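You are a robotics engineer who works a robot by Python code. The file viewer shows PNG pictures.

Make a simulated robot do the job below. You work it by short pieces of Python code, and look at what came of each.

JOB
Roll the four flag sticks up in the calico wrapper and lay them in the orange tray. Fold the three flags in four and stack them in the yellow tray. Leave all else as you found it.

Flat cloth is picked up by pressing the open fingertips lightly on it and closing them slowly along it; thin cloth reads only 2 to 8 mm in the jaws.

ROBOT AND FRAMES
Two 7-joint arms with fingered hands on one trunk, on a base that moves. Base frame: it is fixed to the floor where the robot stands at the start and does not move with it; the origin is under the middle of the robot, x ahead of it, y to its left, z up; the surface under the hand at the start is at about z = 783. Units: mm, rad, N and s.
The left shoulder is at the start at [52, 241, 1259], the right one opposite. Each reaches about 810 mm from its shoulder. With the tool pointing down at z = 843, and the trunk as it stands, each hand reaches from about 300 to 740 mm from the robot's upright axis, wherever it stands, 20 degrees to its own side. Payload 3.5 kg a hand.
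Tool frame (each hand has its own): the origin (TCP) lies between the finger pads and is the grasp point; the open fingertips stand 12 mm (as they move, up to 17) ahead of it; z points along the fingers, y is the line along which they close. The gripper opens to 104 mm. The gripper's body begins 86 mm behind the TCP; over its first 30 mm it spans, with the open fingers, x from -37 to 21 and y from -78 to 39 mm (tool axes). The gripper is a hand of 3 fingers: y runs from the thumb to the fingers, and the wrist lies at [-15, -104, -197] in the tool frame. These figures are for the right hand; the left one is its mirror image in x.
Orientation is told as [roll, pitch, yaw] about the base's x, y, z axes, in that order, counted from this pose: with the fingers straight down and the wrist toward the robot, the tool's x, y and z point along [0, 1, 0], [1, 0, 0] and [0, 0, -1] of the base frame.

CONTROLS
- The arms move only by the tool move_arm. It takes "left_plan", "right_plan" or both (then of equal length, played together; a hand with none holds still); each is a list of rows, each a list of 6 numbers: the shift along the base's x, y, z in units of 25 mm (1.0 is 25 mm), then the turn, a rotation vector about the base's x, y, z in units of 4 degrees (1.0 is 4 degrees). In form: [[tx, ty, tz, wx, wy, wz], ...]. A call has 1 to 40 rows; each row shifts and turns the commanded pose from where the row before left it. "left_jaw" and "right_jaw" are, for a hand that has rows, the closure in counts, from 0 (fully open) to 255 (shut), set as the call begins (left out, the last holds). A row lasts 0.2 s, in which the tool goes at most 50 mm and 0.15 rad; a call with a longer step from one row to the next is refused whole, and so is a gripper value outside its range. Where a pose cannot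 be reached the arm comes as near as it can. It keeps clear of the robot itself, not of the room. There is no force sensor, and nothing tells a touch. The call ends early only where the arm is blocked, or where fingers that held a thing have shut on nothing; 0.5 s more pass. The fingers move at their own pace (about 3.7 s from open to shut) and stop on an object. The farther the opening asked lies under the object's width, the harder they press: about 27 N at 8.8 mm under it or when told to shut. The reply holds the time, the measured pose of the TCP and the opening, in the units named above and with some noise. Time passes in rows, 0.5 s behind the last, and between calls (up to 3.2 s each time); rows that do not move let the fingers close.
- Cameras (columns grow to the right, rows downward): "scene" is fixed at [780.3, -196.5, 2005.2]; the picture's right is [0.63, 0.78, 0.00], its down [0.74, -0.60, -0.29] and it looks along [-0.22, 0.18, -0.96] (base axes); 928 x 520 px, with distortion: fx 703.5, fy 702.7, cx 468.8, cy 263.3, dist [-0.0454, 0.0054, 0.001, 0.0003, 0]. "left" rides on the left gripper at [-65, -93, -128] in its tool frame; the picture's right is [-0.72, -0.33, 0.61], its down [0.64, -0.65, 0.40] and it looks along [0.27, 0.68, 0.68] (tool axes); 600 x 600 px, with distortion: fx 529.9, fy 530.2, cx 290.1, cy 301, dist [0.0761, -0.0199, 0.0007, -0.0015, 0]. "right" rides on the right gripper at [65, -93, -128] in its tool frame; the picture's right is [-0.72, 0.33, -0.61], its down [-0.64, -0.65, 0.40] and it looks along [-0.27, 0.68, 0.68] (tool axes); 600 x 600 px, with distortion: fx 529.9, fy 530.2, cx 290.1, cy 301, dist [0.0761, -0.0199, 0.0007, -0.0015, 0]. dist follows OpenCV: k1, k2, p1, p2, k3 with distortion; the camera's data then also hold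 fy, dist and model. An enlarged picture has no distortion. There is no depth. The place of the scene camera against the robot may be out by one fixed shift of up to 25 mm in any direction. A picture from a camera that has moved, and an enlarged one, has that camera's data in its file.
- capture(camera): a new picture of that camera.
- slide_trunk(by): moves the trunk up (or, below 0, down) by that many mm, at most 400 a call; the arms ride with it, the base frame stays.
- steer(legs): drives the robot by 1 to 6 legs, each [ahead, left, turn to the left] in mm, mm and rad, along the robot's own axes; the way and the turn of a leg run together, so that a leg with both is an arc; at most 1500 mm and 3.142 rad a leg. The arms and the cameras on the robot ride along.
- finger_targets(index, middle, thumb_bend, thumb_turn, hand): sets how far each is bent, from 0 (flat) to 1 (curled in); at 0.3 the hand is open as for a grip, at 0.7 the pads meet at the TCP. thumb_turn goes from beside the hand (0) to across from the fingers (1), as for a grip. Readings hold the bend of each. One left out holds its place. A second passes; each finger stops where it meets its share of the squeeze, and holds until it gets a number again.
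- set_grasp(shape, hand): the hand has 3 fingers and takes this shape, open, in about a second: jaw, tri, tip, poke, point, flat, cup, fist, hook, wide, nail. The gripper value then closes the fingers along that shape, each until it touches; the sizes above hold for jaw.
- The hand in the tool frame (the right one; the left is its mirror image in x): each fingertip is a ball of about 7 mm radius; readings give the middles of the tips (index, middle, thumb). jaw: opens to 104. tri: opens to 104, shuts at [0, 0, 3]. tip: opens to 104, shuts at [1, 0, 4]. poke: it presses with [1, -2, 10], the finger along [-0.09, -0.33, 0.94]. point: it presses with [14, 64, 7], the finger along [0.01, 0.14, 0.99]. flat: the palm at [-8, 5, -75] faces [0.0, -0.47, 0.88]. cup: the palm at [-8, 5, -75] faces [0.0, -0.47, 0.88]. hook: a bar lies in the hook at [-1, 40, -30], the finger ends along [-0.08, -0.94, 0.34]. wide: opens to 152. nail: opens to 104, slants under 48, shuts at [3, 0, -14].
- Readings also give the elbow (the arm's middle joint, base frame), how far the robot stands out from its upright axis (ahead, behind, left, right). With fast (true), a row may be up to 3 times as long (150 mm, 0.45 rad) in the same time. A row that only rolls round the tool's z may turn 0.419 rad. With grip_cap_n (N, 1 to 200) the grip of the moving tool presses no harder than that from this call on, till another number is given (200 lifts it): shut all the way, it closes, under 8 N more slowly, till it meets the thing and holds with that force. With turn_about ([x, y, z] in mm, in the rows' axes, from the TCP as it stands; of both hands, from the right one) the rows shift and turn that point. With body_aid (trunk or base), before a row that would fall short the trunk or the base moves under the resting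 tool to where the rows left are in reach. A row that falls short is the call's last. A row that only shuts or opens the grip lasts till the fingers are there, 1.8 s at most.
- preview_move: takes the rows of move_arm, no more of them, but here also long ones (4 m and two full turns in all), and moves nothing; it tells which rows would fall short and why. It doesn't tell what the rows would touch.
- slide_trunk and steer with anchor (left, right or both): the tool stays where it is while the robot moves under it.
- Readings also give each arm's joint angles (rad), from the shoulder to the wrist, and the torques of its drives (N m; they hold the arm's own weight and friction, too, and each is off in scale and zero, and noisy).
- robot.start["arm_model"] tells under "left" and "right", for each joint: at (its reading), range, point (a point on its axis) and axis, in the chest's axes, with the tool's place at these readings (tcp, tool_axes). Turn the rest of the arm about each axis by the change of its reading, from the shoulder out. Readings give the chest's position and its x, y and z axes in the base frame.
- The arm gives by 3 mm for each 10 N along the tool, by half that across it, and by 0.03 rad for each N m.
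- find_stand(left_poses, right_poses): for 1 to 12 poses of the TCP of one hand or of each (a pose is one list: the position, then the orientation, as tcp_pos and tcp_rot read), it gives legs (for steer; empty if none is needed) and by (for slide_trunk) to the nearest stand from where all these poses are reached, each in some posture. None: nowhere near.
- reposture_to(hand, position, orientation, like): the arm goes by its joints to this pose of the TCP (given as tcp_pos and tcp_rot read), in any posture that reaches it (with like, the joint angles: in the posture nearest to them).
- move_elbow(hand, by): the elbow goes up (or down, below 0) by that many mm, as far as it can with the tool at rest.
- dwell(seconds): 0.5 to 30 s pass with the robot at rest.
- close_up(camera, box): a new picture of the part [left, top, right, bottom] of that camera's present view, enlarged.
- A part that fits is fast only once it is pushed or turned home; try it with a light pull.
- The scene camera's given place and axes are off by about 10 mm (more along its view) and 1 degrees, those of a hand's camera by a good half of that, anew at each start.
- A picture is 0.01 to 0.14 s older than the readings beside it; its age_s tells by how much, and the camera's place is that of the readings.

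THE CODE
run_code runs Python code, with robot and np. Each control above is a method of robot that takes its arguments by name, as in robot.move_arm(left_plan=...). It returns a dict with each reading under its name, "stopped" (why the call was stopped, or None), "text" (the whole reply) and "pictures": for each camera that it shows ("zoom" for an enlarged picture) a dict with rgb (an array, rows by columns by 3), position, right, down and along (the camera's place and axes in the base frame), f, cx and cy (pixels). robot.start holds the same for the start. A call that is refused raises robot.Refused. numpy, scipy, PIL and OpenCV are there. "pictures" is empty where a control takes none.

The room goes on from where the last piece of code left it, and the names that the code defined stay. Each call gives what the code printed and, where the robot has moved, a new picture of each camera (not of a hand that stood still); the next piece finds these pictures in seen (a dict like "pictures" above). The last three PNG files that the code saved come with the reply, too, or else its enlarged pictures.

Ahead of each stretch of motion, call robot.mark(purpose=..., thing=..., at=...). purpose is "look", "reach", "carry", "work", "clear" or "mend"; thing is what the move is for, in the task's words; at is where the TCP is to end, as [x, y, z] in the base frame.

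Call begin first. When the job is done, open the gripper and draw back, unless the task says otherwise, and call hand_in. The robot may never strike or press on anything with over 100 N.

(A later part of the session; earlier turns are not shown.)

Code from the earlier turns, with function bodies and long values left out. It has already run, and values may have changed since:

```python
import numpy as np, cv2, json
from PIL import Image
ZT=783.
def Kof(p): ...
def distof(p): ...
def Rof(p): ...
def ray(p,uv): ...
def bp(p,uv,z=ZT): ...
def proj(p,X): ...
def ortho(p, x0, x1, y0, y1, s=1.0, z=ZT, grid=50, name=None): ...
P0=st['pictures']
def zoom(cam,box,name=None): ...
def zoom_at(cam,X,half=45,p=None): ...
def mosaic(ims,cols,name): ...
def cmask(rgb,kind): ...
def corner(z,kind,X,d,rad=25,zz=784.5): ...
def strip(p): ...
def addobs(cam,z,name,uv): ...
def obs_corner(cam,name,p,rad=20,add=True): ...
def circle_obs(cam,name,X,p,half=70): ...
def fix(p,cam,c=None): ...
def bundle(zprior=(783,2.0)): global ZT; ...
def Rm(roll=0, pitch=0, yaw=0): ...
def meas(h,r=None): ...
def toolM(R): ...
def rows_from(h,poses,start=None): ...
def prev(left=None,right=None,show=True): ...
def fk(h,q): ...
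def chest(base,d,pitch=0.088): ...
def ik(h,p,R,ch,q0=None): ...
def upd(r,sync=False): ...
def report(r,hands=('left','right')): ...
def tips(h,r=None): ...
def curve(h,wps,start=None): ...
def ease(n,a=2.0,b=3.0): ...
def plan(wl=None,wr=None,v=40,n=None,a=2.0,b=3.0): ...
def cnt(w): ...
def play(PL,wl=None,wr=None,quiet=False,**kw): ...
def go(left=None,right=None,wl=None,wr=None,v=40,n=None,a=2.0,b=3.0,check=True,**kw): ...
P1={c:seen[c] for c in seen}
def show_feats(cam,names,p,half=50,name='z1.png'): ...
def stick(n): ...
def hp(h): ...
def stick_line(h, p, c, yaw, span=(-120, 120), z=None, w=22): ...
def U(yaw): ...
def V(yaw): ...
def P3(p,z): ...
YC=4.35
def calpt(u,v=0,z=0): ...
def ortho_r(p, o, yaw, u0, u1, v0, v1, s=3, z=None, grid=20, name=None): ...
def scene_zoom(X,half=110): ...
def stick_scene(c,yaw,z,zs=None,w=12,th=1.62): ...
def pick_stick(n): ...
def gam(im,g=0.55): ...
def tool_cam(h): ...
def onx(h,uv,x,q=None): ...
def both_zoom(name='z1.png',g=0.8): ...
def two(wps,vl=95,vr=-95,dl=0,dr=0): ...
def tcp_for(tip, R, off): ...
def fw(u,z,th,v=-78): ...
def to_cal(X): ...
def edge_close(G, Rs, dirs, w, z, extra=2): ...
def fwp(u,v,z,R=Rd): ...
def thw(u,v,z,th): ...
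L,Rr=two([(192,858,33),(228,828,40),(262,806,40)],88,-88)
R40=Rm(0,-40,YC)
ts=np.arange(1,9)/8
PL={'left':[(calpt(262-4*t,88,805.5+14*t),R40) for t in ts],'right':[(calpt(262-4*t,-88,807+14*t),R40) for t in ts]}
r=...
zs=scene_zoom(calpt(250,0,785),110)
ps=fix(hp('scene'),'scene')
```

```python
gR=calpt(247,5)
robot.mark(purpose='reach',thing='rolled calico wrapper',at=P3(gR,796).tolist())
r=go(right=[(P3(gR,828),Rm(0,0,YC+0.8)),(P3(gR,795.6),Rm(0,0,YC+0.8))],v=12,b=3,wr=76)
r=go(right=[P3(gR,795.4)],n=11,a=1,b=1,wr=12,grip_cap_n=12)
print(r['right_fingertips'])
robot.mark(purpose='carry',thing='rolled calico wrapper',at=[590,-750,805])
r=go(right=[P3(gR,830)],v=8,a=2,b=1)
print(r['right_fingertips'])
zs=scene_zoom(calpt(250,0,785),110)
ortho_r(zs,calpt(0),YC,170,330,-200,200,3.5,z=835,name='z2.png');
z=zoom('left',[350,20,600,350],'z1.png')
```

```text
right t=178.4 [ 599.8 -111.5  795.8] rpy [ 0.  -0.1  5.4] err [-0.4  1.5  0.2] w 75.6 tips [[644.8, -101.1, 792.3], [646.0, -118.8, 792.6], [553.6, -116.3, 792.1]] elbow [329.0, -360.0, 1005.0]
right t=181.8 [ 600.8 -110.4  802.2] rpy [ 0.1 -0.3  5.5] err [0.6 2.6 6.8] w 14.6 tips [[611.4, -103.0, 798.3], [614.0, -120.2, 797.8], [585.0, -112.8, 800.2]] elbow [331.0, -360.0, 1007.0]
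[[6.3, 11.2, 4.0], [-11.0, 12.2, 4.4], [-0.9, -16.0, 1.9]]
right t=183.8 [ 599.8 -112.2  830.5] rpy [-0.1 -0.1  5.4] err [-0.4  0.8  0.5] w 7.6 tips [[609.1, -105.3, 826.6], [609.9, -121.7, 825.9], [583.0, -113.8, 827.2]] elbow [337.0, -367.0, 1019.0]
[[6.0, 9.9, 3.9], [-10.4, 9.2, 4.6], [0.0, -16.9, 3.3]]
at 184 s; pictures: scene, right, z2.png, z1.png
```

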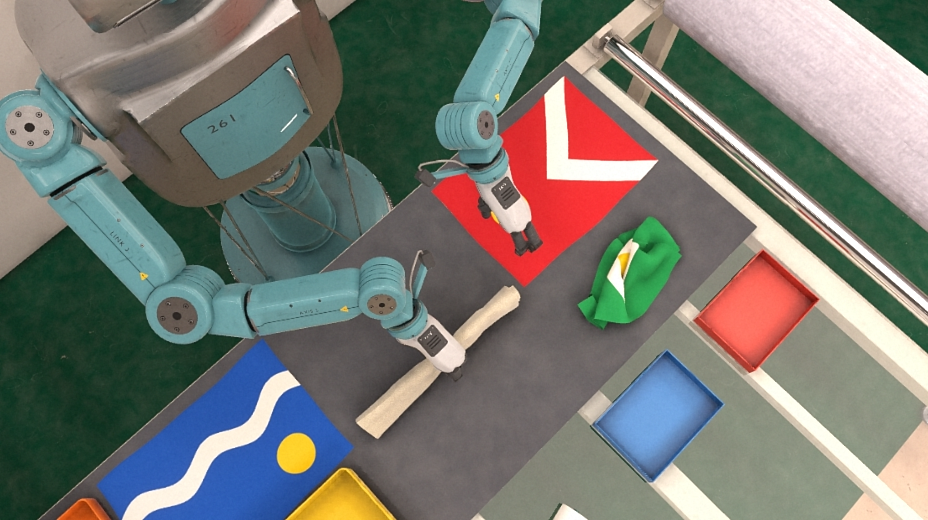

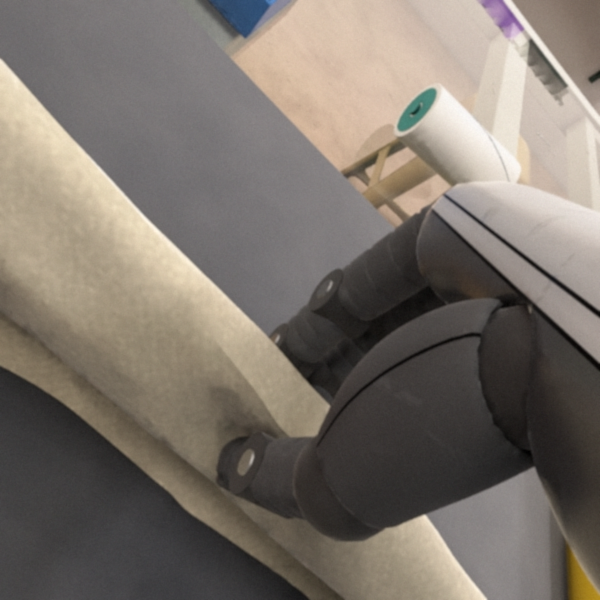

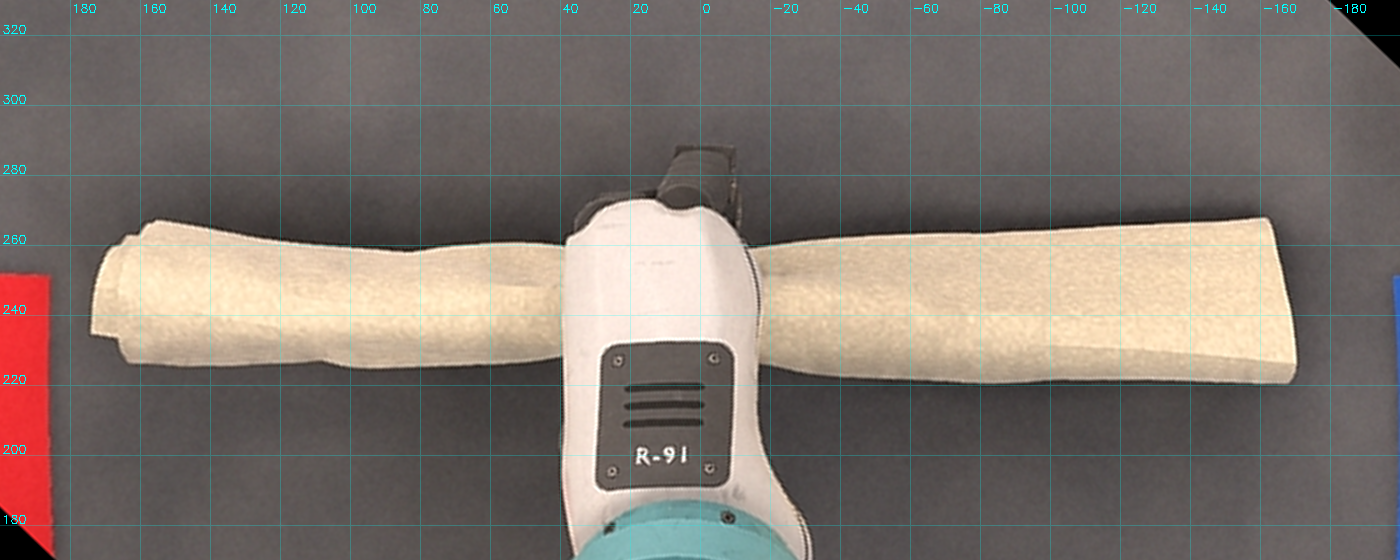

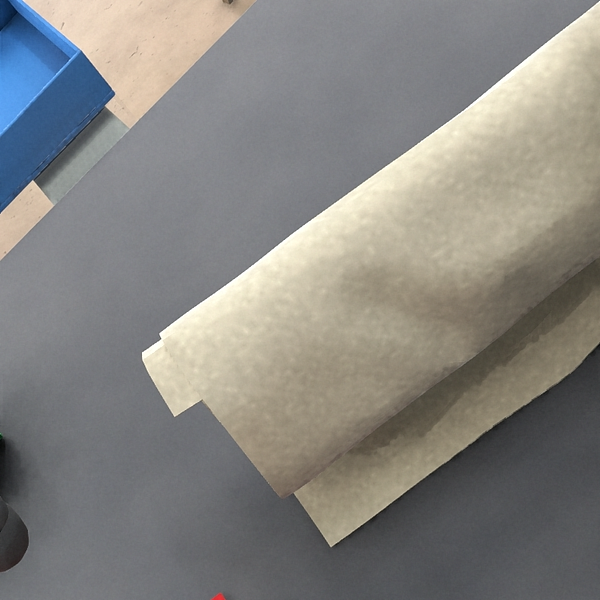

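```python
r=go(right=[calpt(215,-40,905)],left=[(calpt(150,170,915),Rm(0,0,-25))],v=18,a=3,b=3,wr=0)
print(r['right_fingertips'])
zs=scene_zoom(calpt(215,-40,900),120)
ortho_r(zs,calpt(0),YC,130,300,-240,160,3.5,z=905,name='z2.png');
```

```text
left t=187.3 [492.   45.3 915.1] rpy [  0.1   0.  -24.8] err [1.  1.1 0.1] w 67.2 tips [[526.3, 22.2, 911.7], [534.0, 38.5, 911.2], [452.7, 62.9, 912.0]] elbow [246.0, 332.0, 1084.0]
right t=187.3 [ 572.  -158.9  904.6] rpy [ 0.  -0.1  5.4] err [ 0.3  1.4 -0.4] w 4.8 tips [[579.4, -152.3, 900.5], [581.0, -169.2, 899.4], [557.2, -160.3, 901.7]] elbow [340.0, -422.0, 1032.0]
[[5.9, 8.0, 4.1], [-11.1, 8.0, 5.2], [0.0, -14.9, 2.9]]
at 188 s; pictures: scene, right, left, z2.png
```

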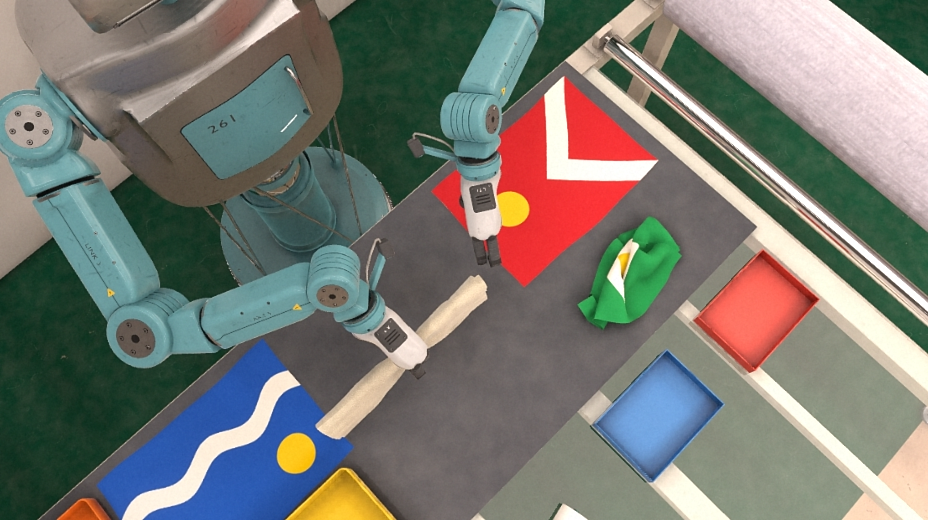

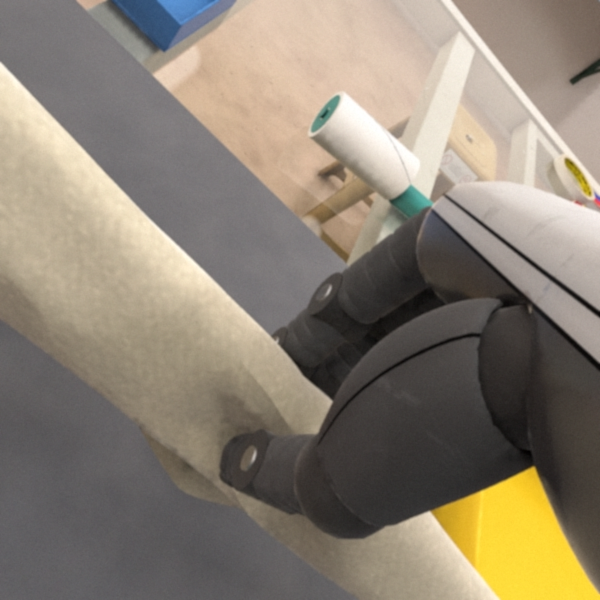

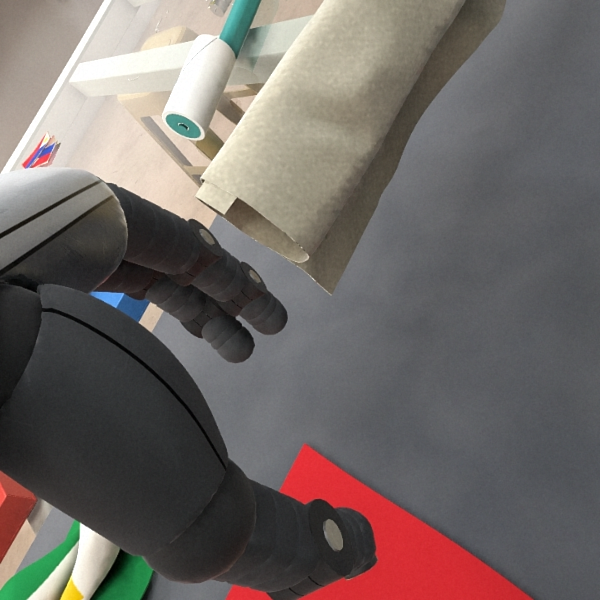

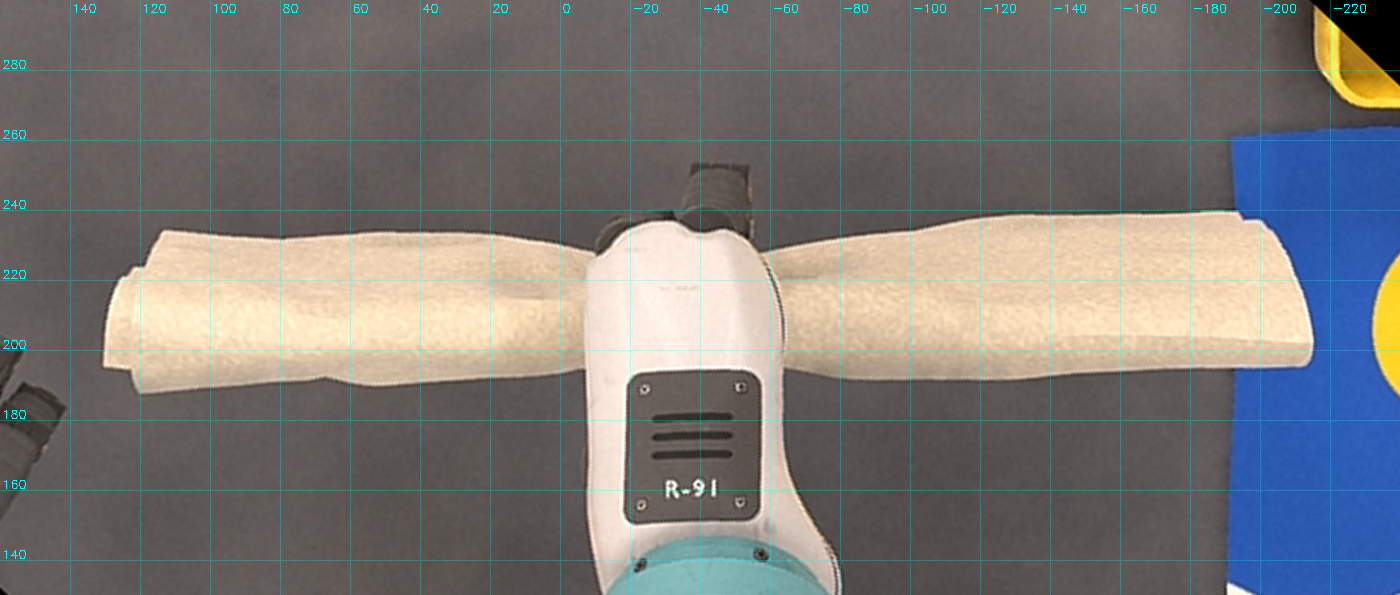

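```python
z=zoom('left',[180,150,350,320]); Image.fromarray(gam(z['rgb'],0.6)).resize((900,900),Image.BICUBIC).save('z1.png')
q=fix(z,'left')
def onv(q,uv,v):
    d=ray(q,uv)[0]; o=q['position']; t=(v-to_cal(o)[1])/(d@V(YC)); return to_cal(o+d*t).round(0)
pl=fix(hp('left'),'left')
for nm,uv,v in [('top',(202,180),124),('flap corner',(224,215),130),('loop bottom',(308,260),120),('tail corner',(332,294),120)]: print(nm,onv(pl,uv,v))
```

```text
top [174. 124. 970.]
flap corner [168. 130. 962.]
loop bottom [188. 120. 905.]
tail corner [212. 120. 859.]
at 188 s; pictures: z1.png
```

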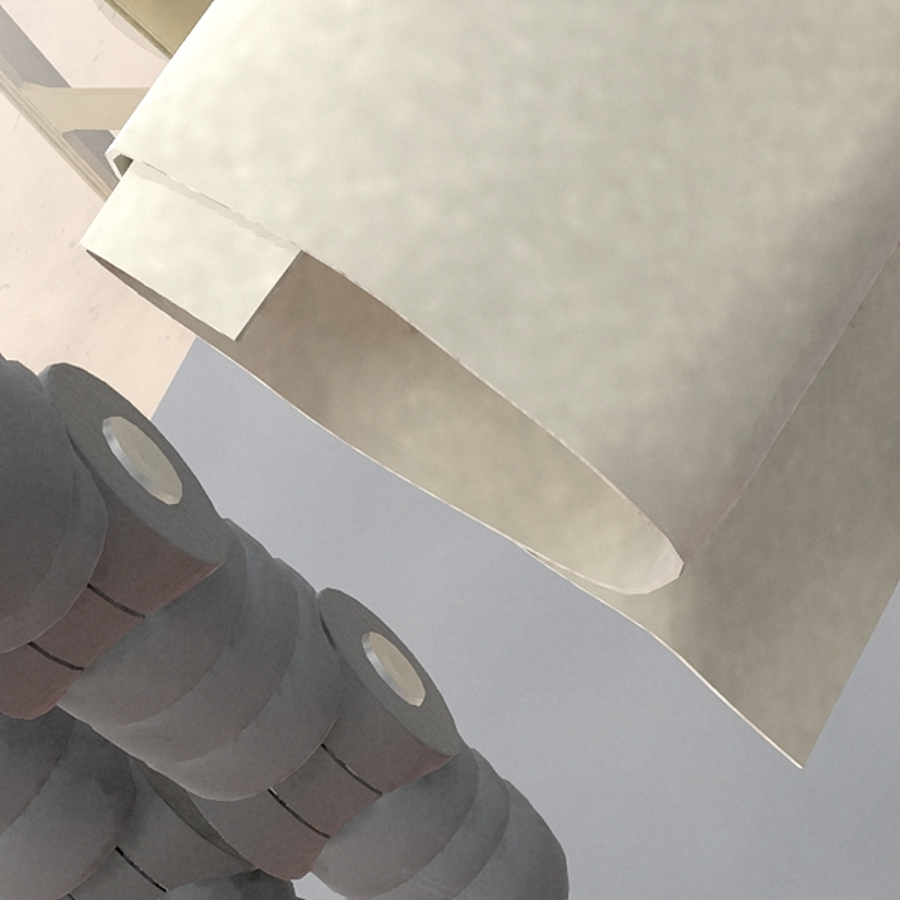

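```python
def tri(*obs):
    A=np.zeros((3,3)); b=np.zeros(3); L=[]
    for o,d in obs:
        Pm=np.eye(3)-np.outer(d,d); A+=Pm; b+=Pm@o; L.append((o,Pm))
    X=np.linalg.solve(A,b); return X,max(np.linalg.norm(Pm@(X-o)) for o,Pm in L)
def ro(q,uv): return np.array(q['position']),ray(q,uv)[0]
def rthru(q,X):
    o=np.array(q['position']); d=np.array(X)-o; return o,d/np.linalg.norm(d)
q=fix(z,'left')
for nm,uv,uvs in [('flap corner',(238/1.5,339/1.5),(195.5,130.5)),('tail corner',(801/1.5,767/1.5),(234,113.5)),('loop bottom',(681/1.5,570/1.5),(188,120))]:
    X,e=tri(ro(q,uv),rthru(zs,calpt(uvs[0],uvs[1],905))); print(nm,to_cal(X).round(1),round(e,1))
pr=fix(hp('right'),'right')
print('right cam top edge',[onv(pr,uv,v).tolist() for uv,v in [((0,62),20),((0,62),40),((480,570),-120),((480,570),-140)]])
for v,u in [(60,215),(-120,215)]:
    print(v,[proj(pr,calpt(u,v,z_)).round(0).tolist() for z_ in (890,910,930,950)])
```

```text
flap corner [202.3 122.6 939.8] 0.7
tail corner [223.6 121.3 848.4] 3.0
loop bottom [188.1 119.6 905.9] 0.3
right cam top edge [[110.0, 20.0, 1052.0], [149.0, 40.0, 1011.0], [209.0, -120.0, 922.0], [221.0, -140.0, 906.0]]
60 [[[-4.0, 228.0]], [[16.0, 191.0]], [[39.0, 145.0]], [[67.0, 88.0]]]
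-120 [[[407.0, 560.0]], [[451.0, 555.0]], [[502.0, 551.0]], [[562.0, 545.0]]]
at 188 s; pictures: none, as the robot has not moved
```

```python
robot.mark(purpose='carry',thing='rolled calico wrapper',at=[590,-750,805])
r=go(right=[([545,-200,955],Rm(-5,0,25))],left=[([420,110,1000],Rm(0,0,-62))],v=26,a=3,b=3)
r=robot.steer(legs=[[16,-425,0.047]]); upd(r,True); report(r); print(r['chest position'],r['robot x, y, heading'],r['right_fingertips'])
PLo=hp('left'); PRo=hp('right')
ortho(fix(PLo,'left'),300,950,-1100,-300,1.3,z=ZT+45,name='z2.png');
```

```text
left t=190.2 [ 420.5  110.6 1000. ] rpy [  0.2   0.  -61.9] err [0.5 0.6 0. ] w 67.2 tips [[433.9, 71.5, 996.6], [449.9, 79.8, 996.1], [399.8, 148.4, 996.9]] elbow [176.0, 387.0, 1138.0]
right t=190.2 [ 544.9 -198.8  955.2] rpy [-4.8 -0.1 25.1] err [-0.1  1.2  0.2] w 4.8 tips [[549.8, -190.4, 950.6], [557.0, -205.8, 951.0], [531.5, -205.3, 952.3]] elbow [336.0, -480.0, 1059.0]
left t=193.1 [ 447.3 -281.8 1000.4] rpy [  0.1   0.1 -59.8] err [0. 0. 0.] w 67.2 tips [[462.1, -320.4, 996.9], [477.8, -311.5, 996.4], [425.2, -244.8, 997.4]] elbow [193.0, -14.0, 1138.0]
right t=193.1 [ 582.2 -586.9  954.8] rpy [-4.8  0.  27. ] err [0. 0. 0.] w 4.8 tips [[586.8, -578.3, 950.2], [594.5, -593.5, 950.5], [569.0, -593.9, 951.9]] elbow [383.0, -874.0, 1058.0]
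[84.6, -537.7, 1175.6] [28.2, -540.4, 0.066] [[5.9, 8.0, 4.1], [-11.1, 8.0, 5.2], [0.0, -14.9, 2.9]]
at 193 s; pictures: scene, right, left, z2.png
```

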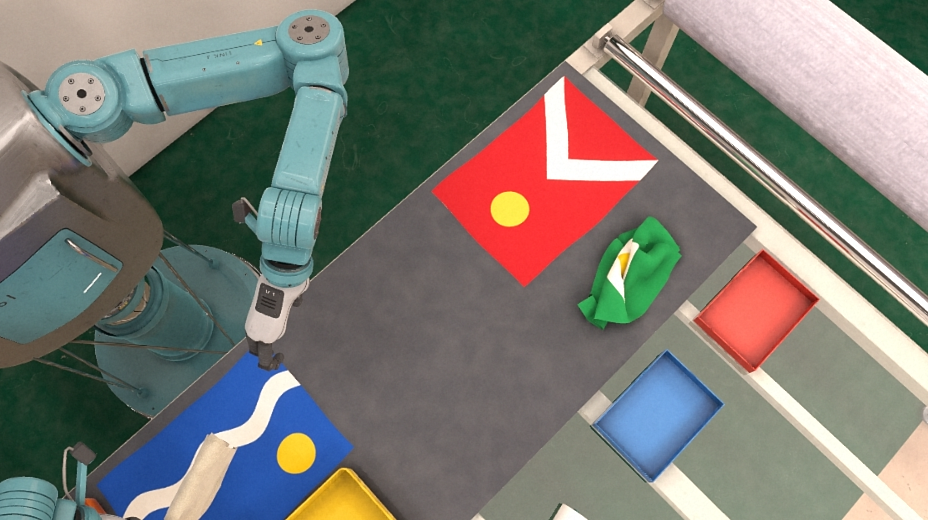

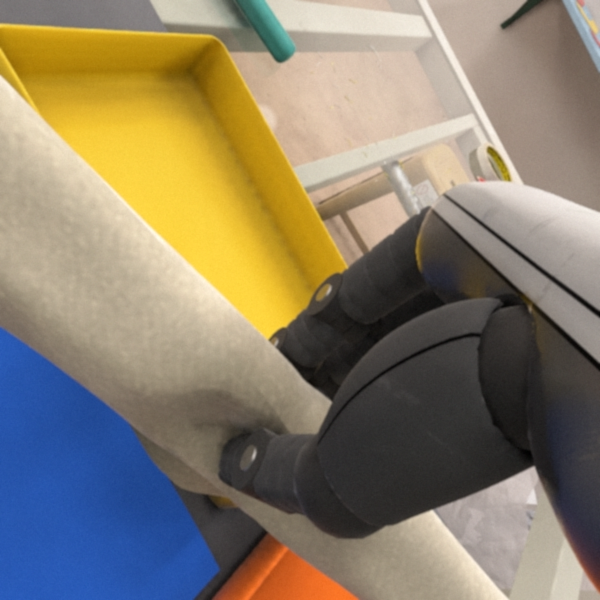

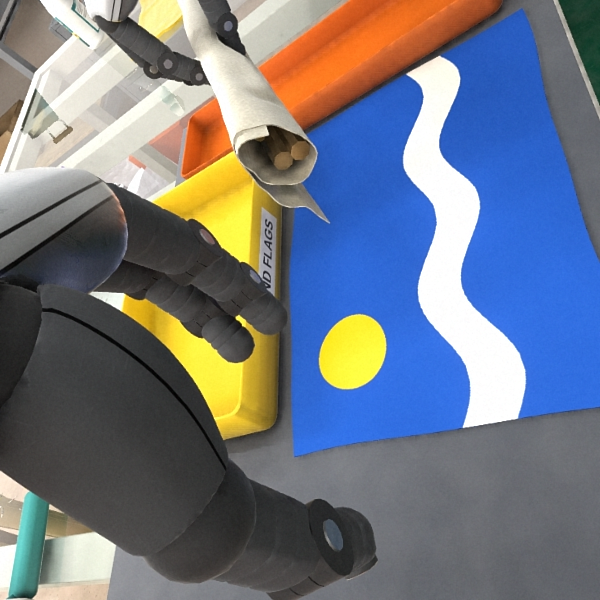

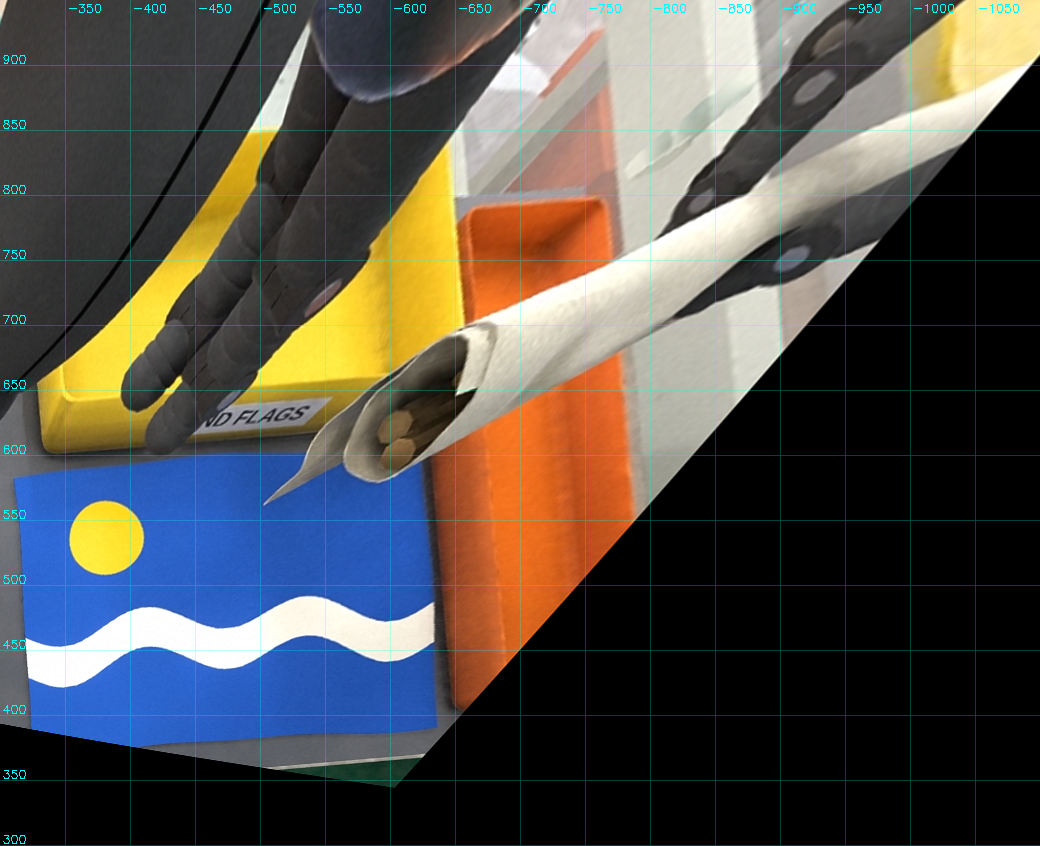

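```python
z=zoom('left',[215,100,345,230]); Image.fromarray(gam(z['rgb'],0.6)).resize((800,800),Image.BICUBIC).save('z1.png')
pl=fix(PLo,'left'); pr=fix(PRo,'right'); ps=fix(hp('scene'),'scene')
a=ortho(pl,380,880,-850,-600,1.8,z=ZT+50); b=ortho(pr,380,880,-850,-600,1.8,z=ZT+50); c=ortho(fix(P0['scene'],'scene'),380,880,-850,-600,1.8,z=ZT+50)
mosaic([a,b,c],3,'z2.png')
a=ortho(pl,600,900,-700,-300,1.4,z=ZT+50); b=ortho(pr,600,900,-700,-300,1.4,z=ZT+50); c=ortho(ps,600,900,-700,-300,1.4,z=ZT+50); d=ortho(fix(P1['right'],'right'),600,900,-700,-300,1.4,z=ZT+50)
mosaic([a,b,c,d],2,'z3.png')
for nm,uv in [('blue fl',(295,457)),('blue nr',(524,9))]: print(nm,bp(pl,uv,ZT+1).round(1))
print('blue fr',bp(pr,(219,568),ZT+1).round(1))
```

```text
blue fl [[ 616.1 -320.7  784.4]]
blue nr [[ 396.3 -691.8  784.4]]
blue fr [[ 644.2 -677.6  784.4]]
at 194 s; pictures: z1.png, z2.png, z3.png
```

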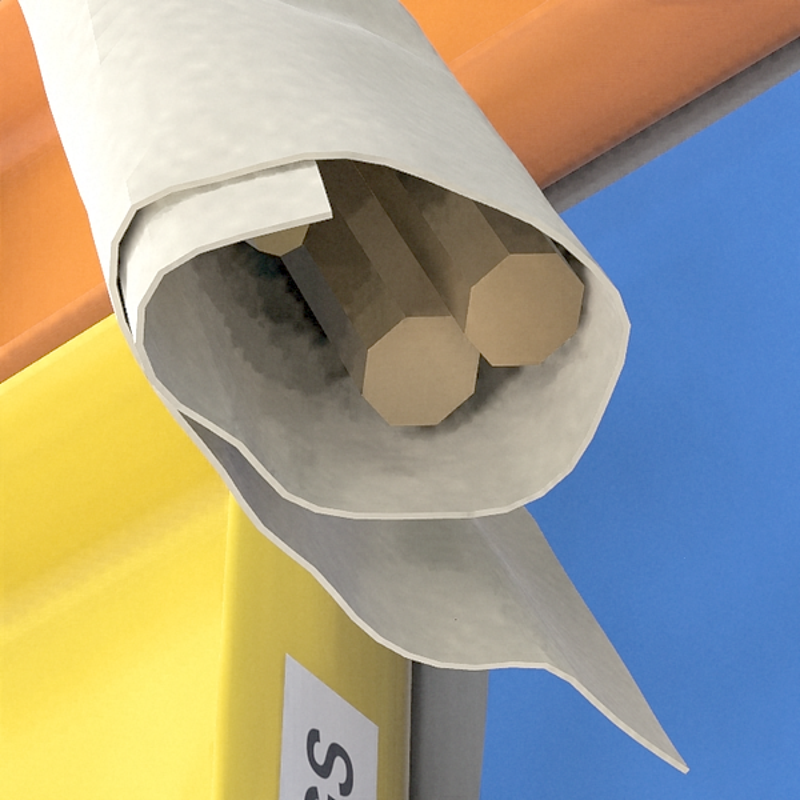

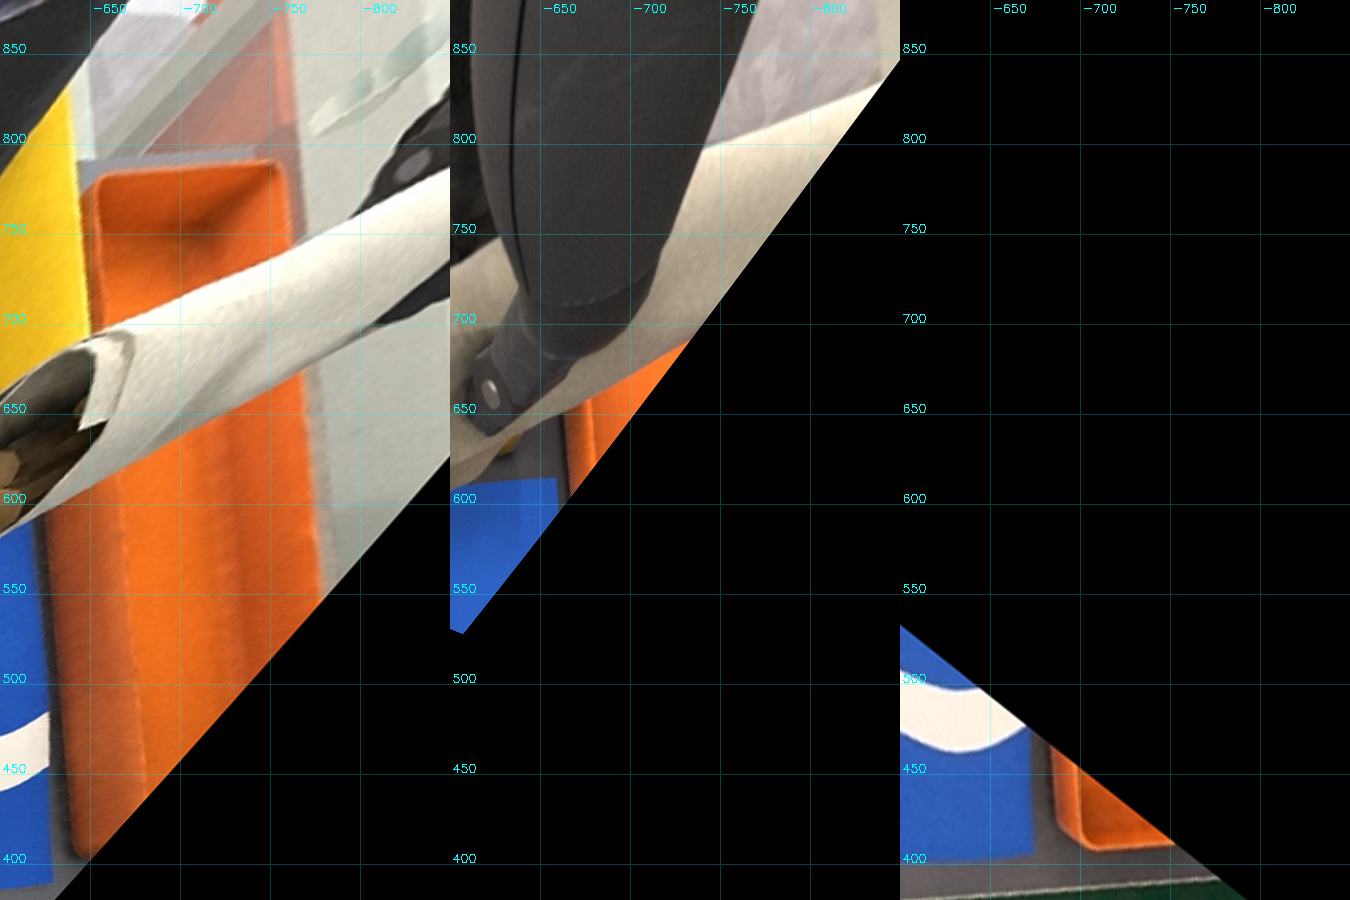

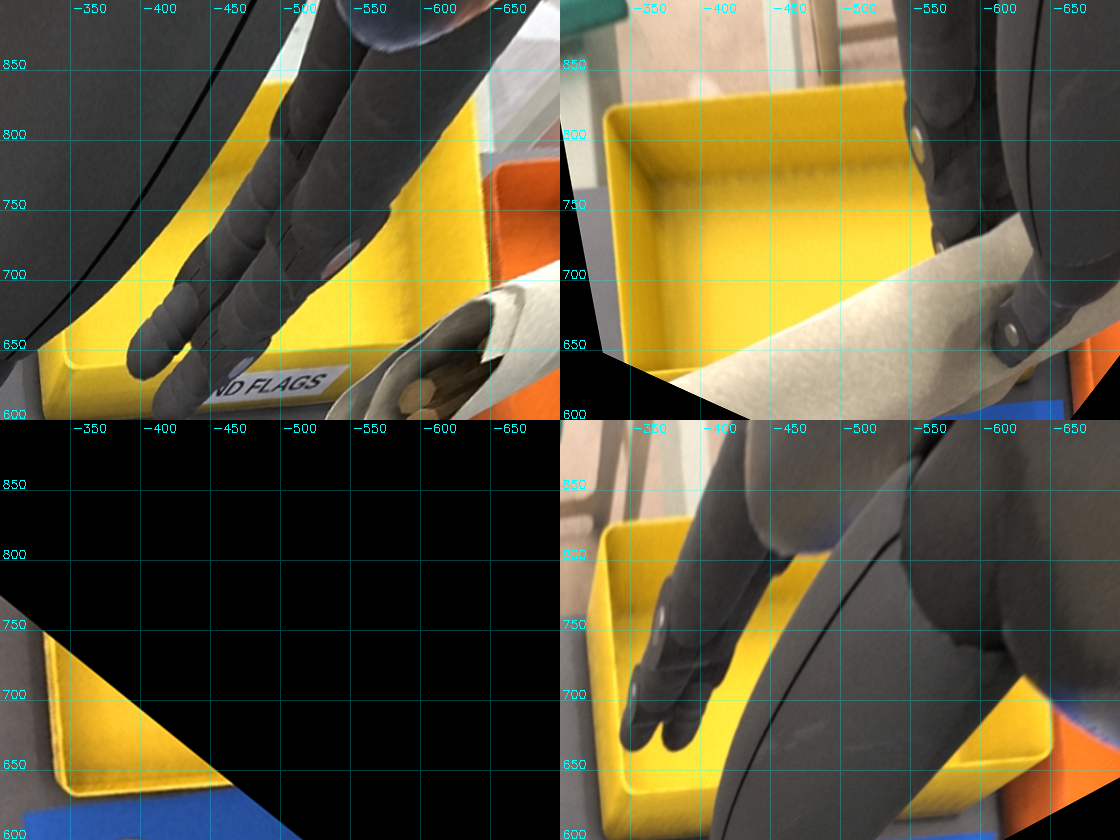

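```python
YO=94.6; OC=np.array([608,-747,0.])
def op(dy,z,dx=0): return P3(OC+U(YO)*dy+U(YO-90)*dx,z)
robot.mark(purpose='carry',thing='rolled calico wrapper',at=op(5,806).tolist())
r=go(right=[([595,-700,945],Rm(-5,0,68)),(op(-42,905),Rm(-5,-8,YO)),(op(-44,868),Rm(-5,-12,YO))],v=28,a=3,b=4)
pl=fix(hp('left'),'left'); pr=fix(hp('right'),'right')
zoom('left',[150,0,500,250],'z1.png')
a=ortho(pl,380,880,-880,-600,1.8,z=ZT+35); b=ortho(pr,380,880,-880,-600,1.8,z=ZT+35)
mosaic([a,b],2,'z2.png')
```

```text
right t=198.3 [ 611.1 -790.6  867.7] rpy [ -4.9 -12.2  94.7] err [-0.4  0.3 -0.3] w 4.8 tips [[604.8, -784.1, 864.4], [621.8, -781.0, 865.2], [610.3, -804.5, 861.6]] elbow [341.0, -943.0, 1049.0]
at 199 s; pictures: scene, right, z1.png, z2.png
```

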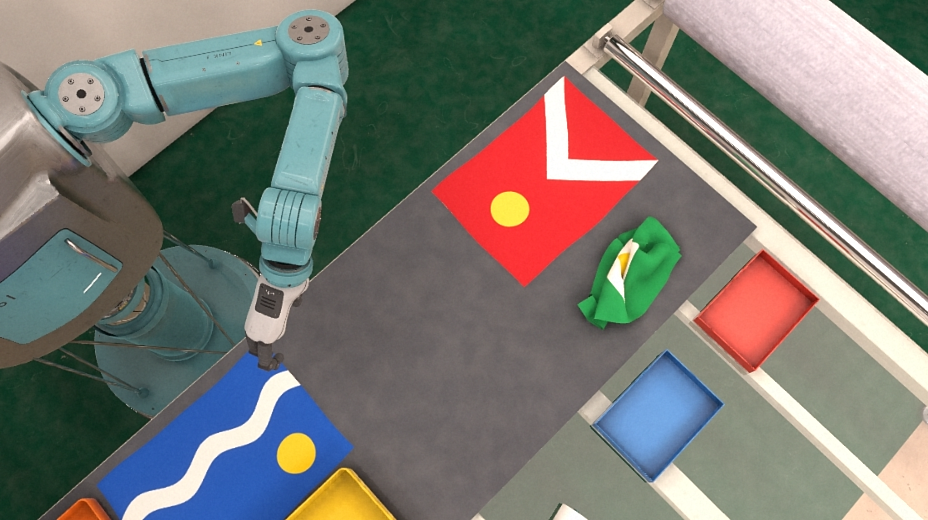

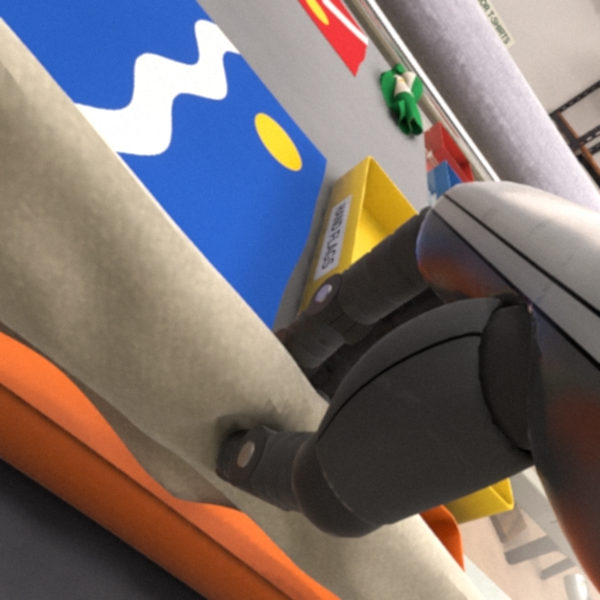

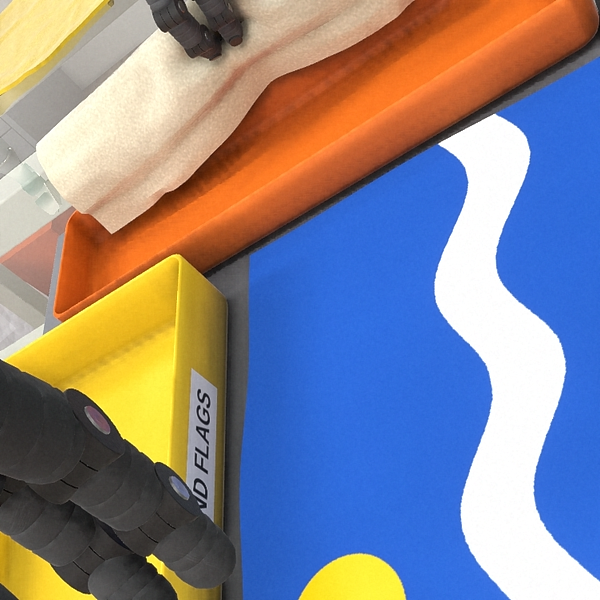

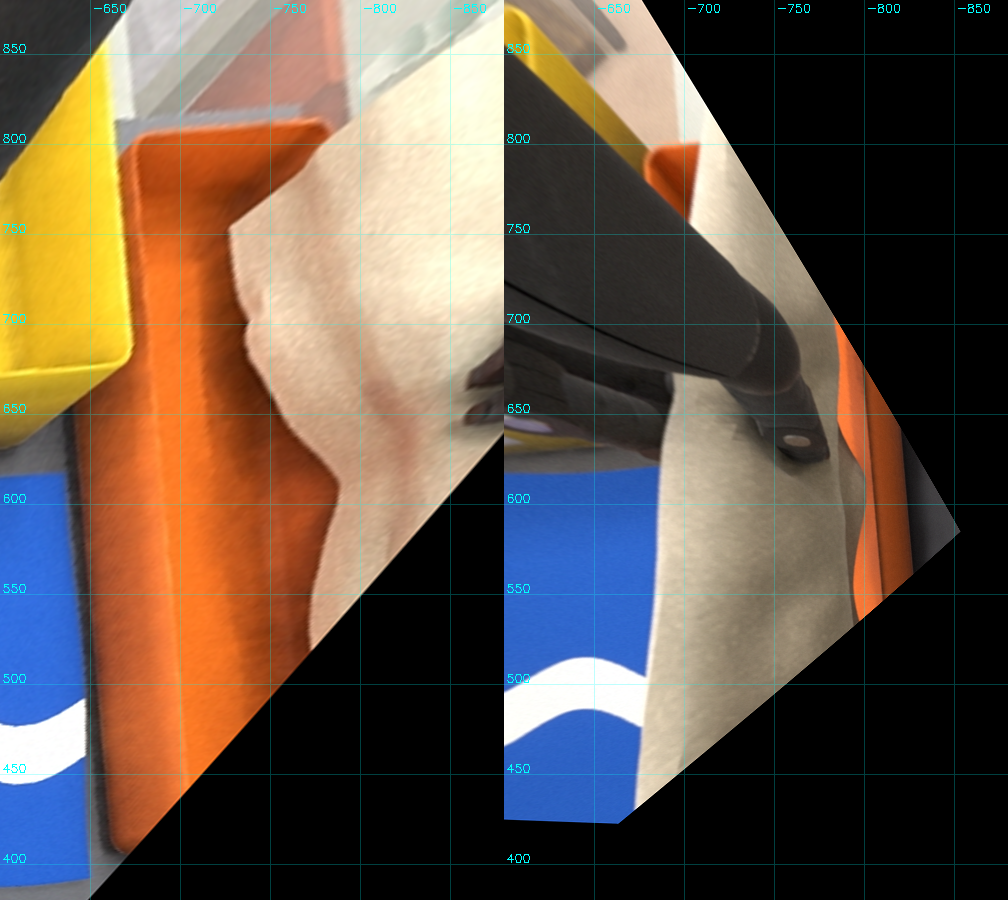

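```python
Rt=Rm(-4.5,-14,YO)
r=go(right=[(op(-33,849,-6),Rt),(op(-16,829,-8),Rt),(op(0,812,-8),Rt),(op(6,804,-8),Rt)],v=12,a=2,b=3)
print(r['right_fingertips'])
pl=fix(hp('left'),'left'); pr=fix(hp('right'),'right')
zoom('left',[150,0,500,250],'z1.png')
a=ortho(pl,380,880,-880,-600,1.8,z=ZT+35); b=ortho(pr,380,880,-880,-600,1.8,z=ZT+35)
mosaic([a,b],2,'z2.png')
```

```text
right t=201.4 [ 600.9 -742.8  811.4] rpy [ -4.8 -14.   94.4] err [ 1.4 -1.1  7.4] w 6.0 tips [[594.7, -734.1, 808.7], [611.7, -733.1, 809.2], [601.3, -756.1, 805.5]] elbow [337.0, -923.0, 1020.0]
[[5.9, 8.2, 4.3], [-11.1, 8.0, 5.2], [0.8, -14.3, 2.5]]
at 202 s; pictures: scene, right, z1.png, z2.png
```

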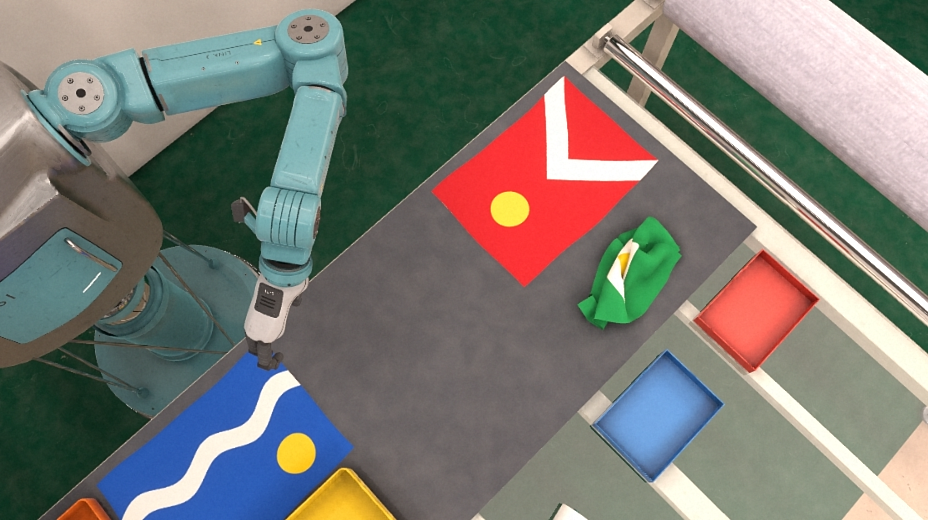

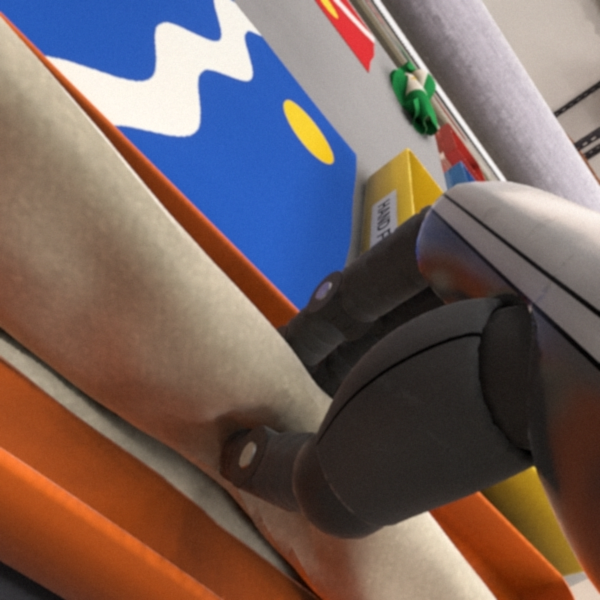

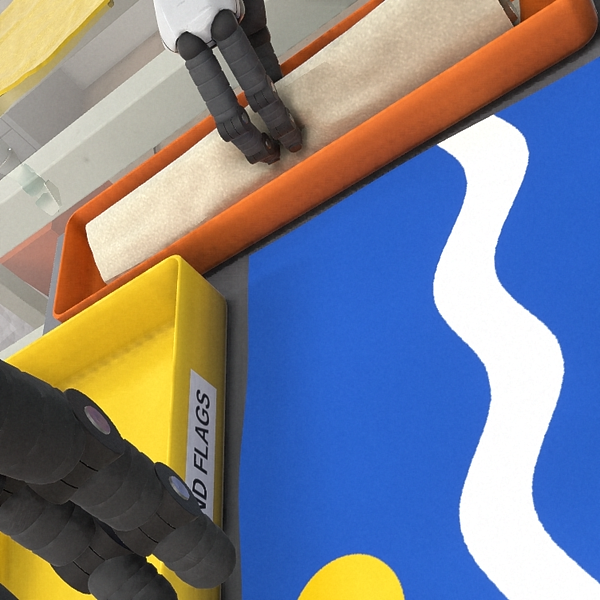

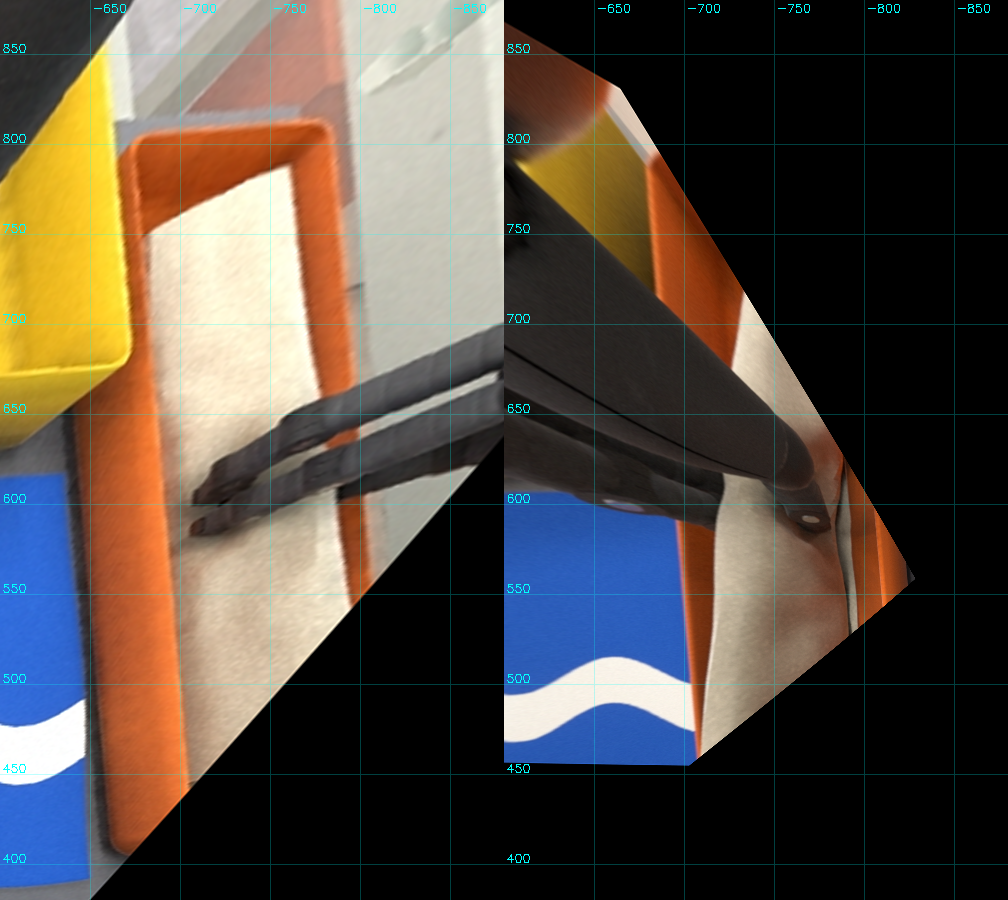

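```python
robot.mark(purpose='clear',thing='rolled calico wrapper',at=op(-15,880,-8).tolist())
r=go(right=[(op(5,811,-8),Rt),(op(1,814,-8),Rt)],n=6,a=0.7,b=1,wr=40)
r=go(right=[(op(-8,840,-8),Rt),(op(-14,880,-8),Rm(0,-6,YO-8))],v=14,a=2,b=2,grip_cap_n=200)
zoom('left',[150,0,500,250],'z1.png')
pr=fix(hp('right'),'right')
ortho(pr,380,880,-880,-600,2,z=ZT+20,name='z2.png');
```

```text
right t=203.1 [ 600.  -746.8  814. ] rpy [ -4.4 -14.1  94.5] err [ 0.1 -0.2  0. ] w 39.8 tips [[592.2, -720.5, 815.7], [609.4, -718.9, 818.7], [602.6, -772.9, 804.4]] elbow [336.0, -926.0, 1021.0]
right t=205.6 [ 601.1 -762.   880.3] rpy [ 0.1 -5.8 86.6] err [-0.  -0.4  0.3] w 39.8 tips [[596.6, -735.0, 878.6], [614.1, -735.2, 880.2], [599.8, -789.3, 874.6]] elbow [337.0, -952.0, 1055.0]
at 206 s; pictures: scene, right, z1.png, z2.png
```

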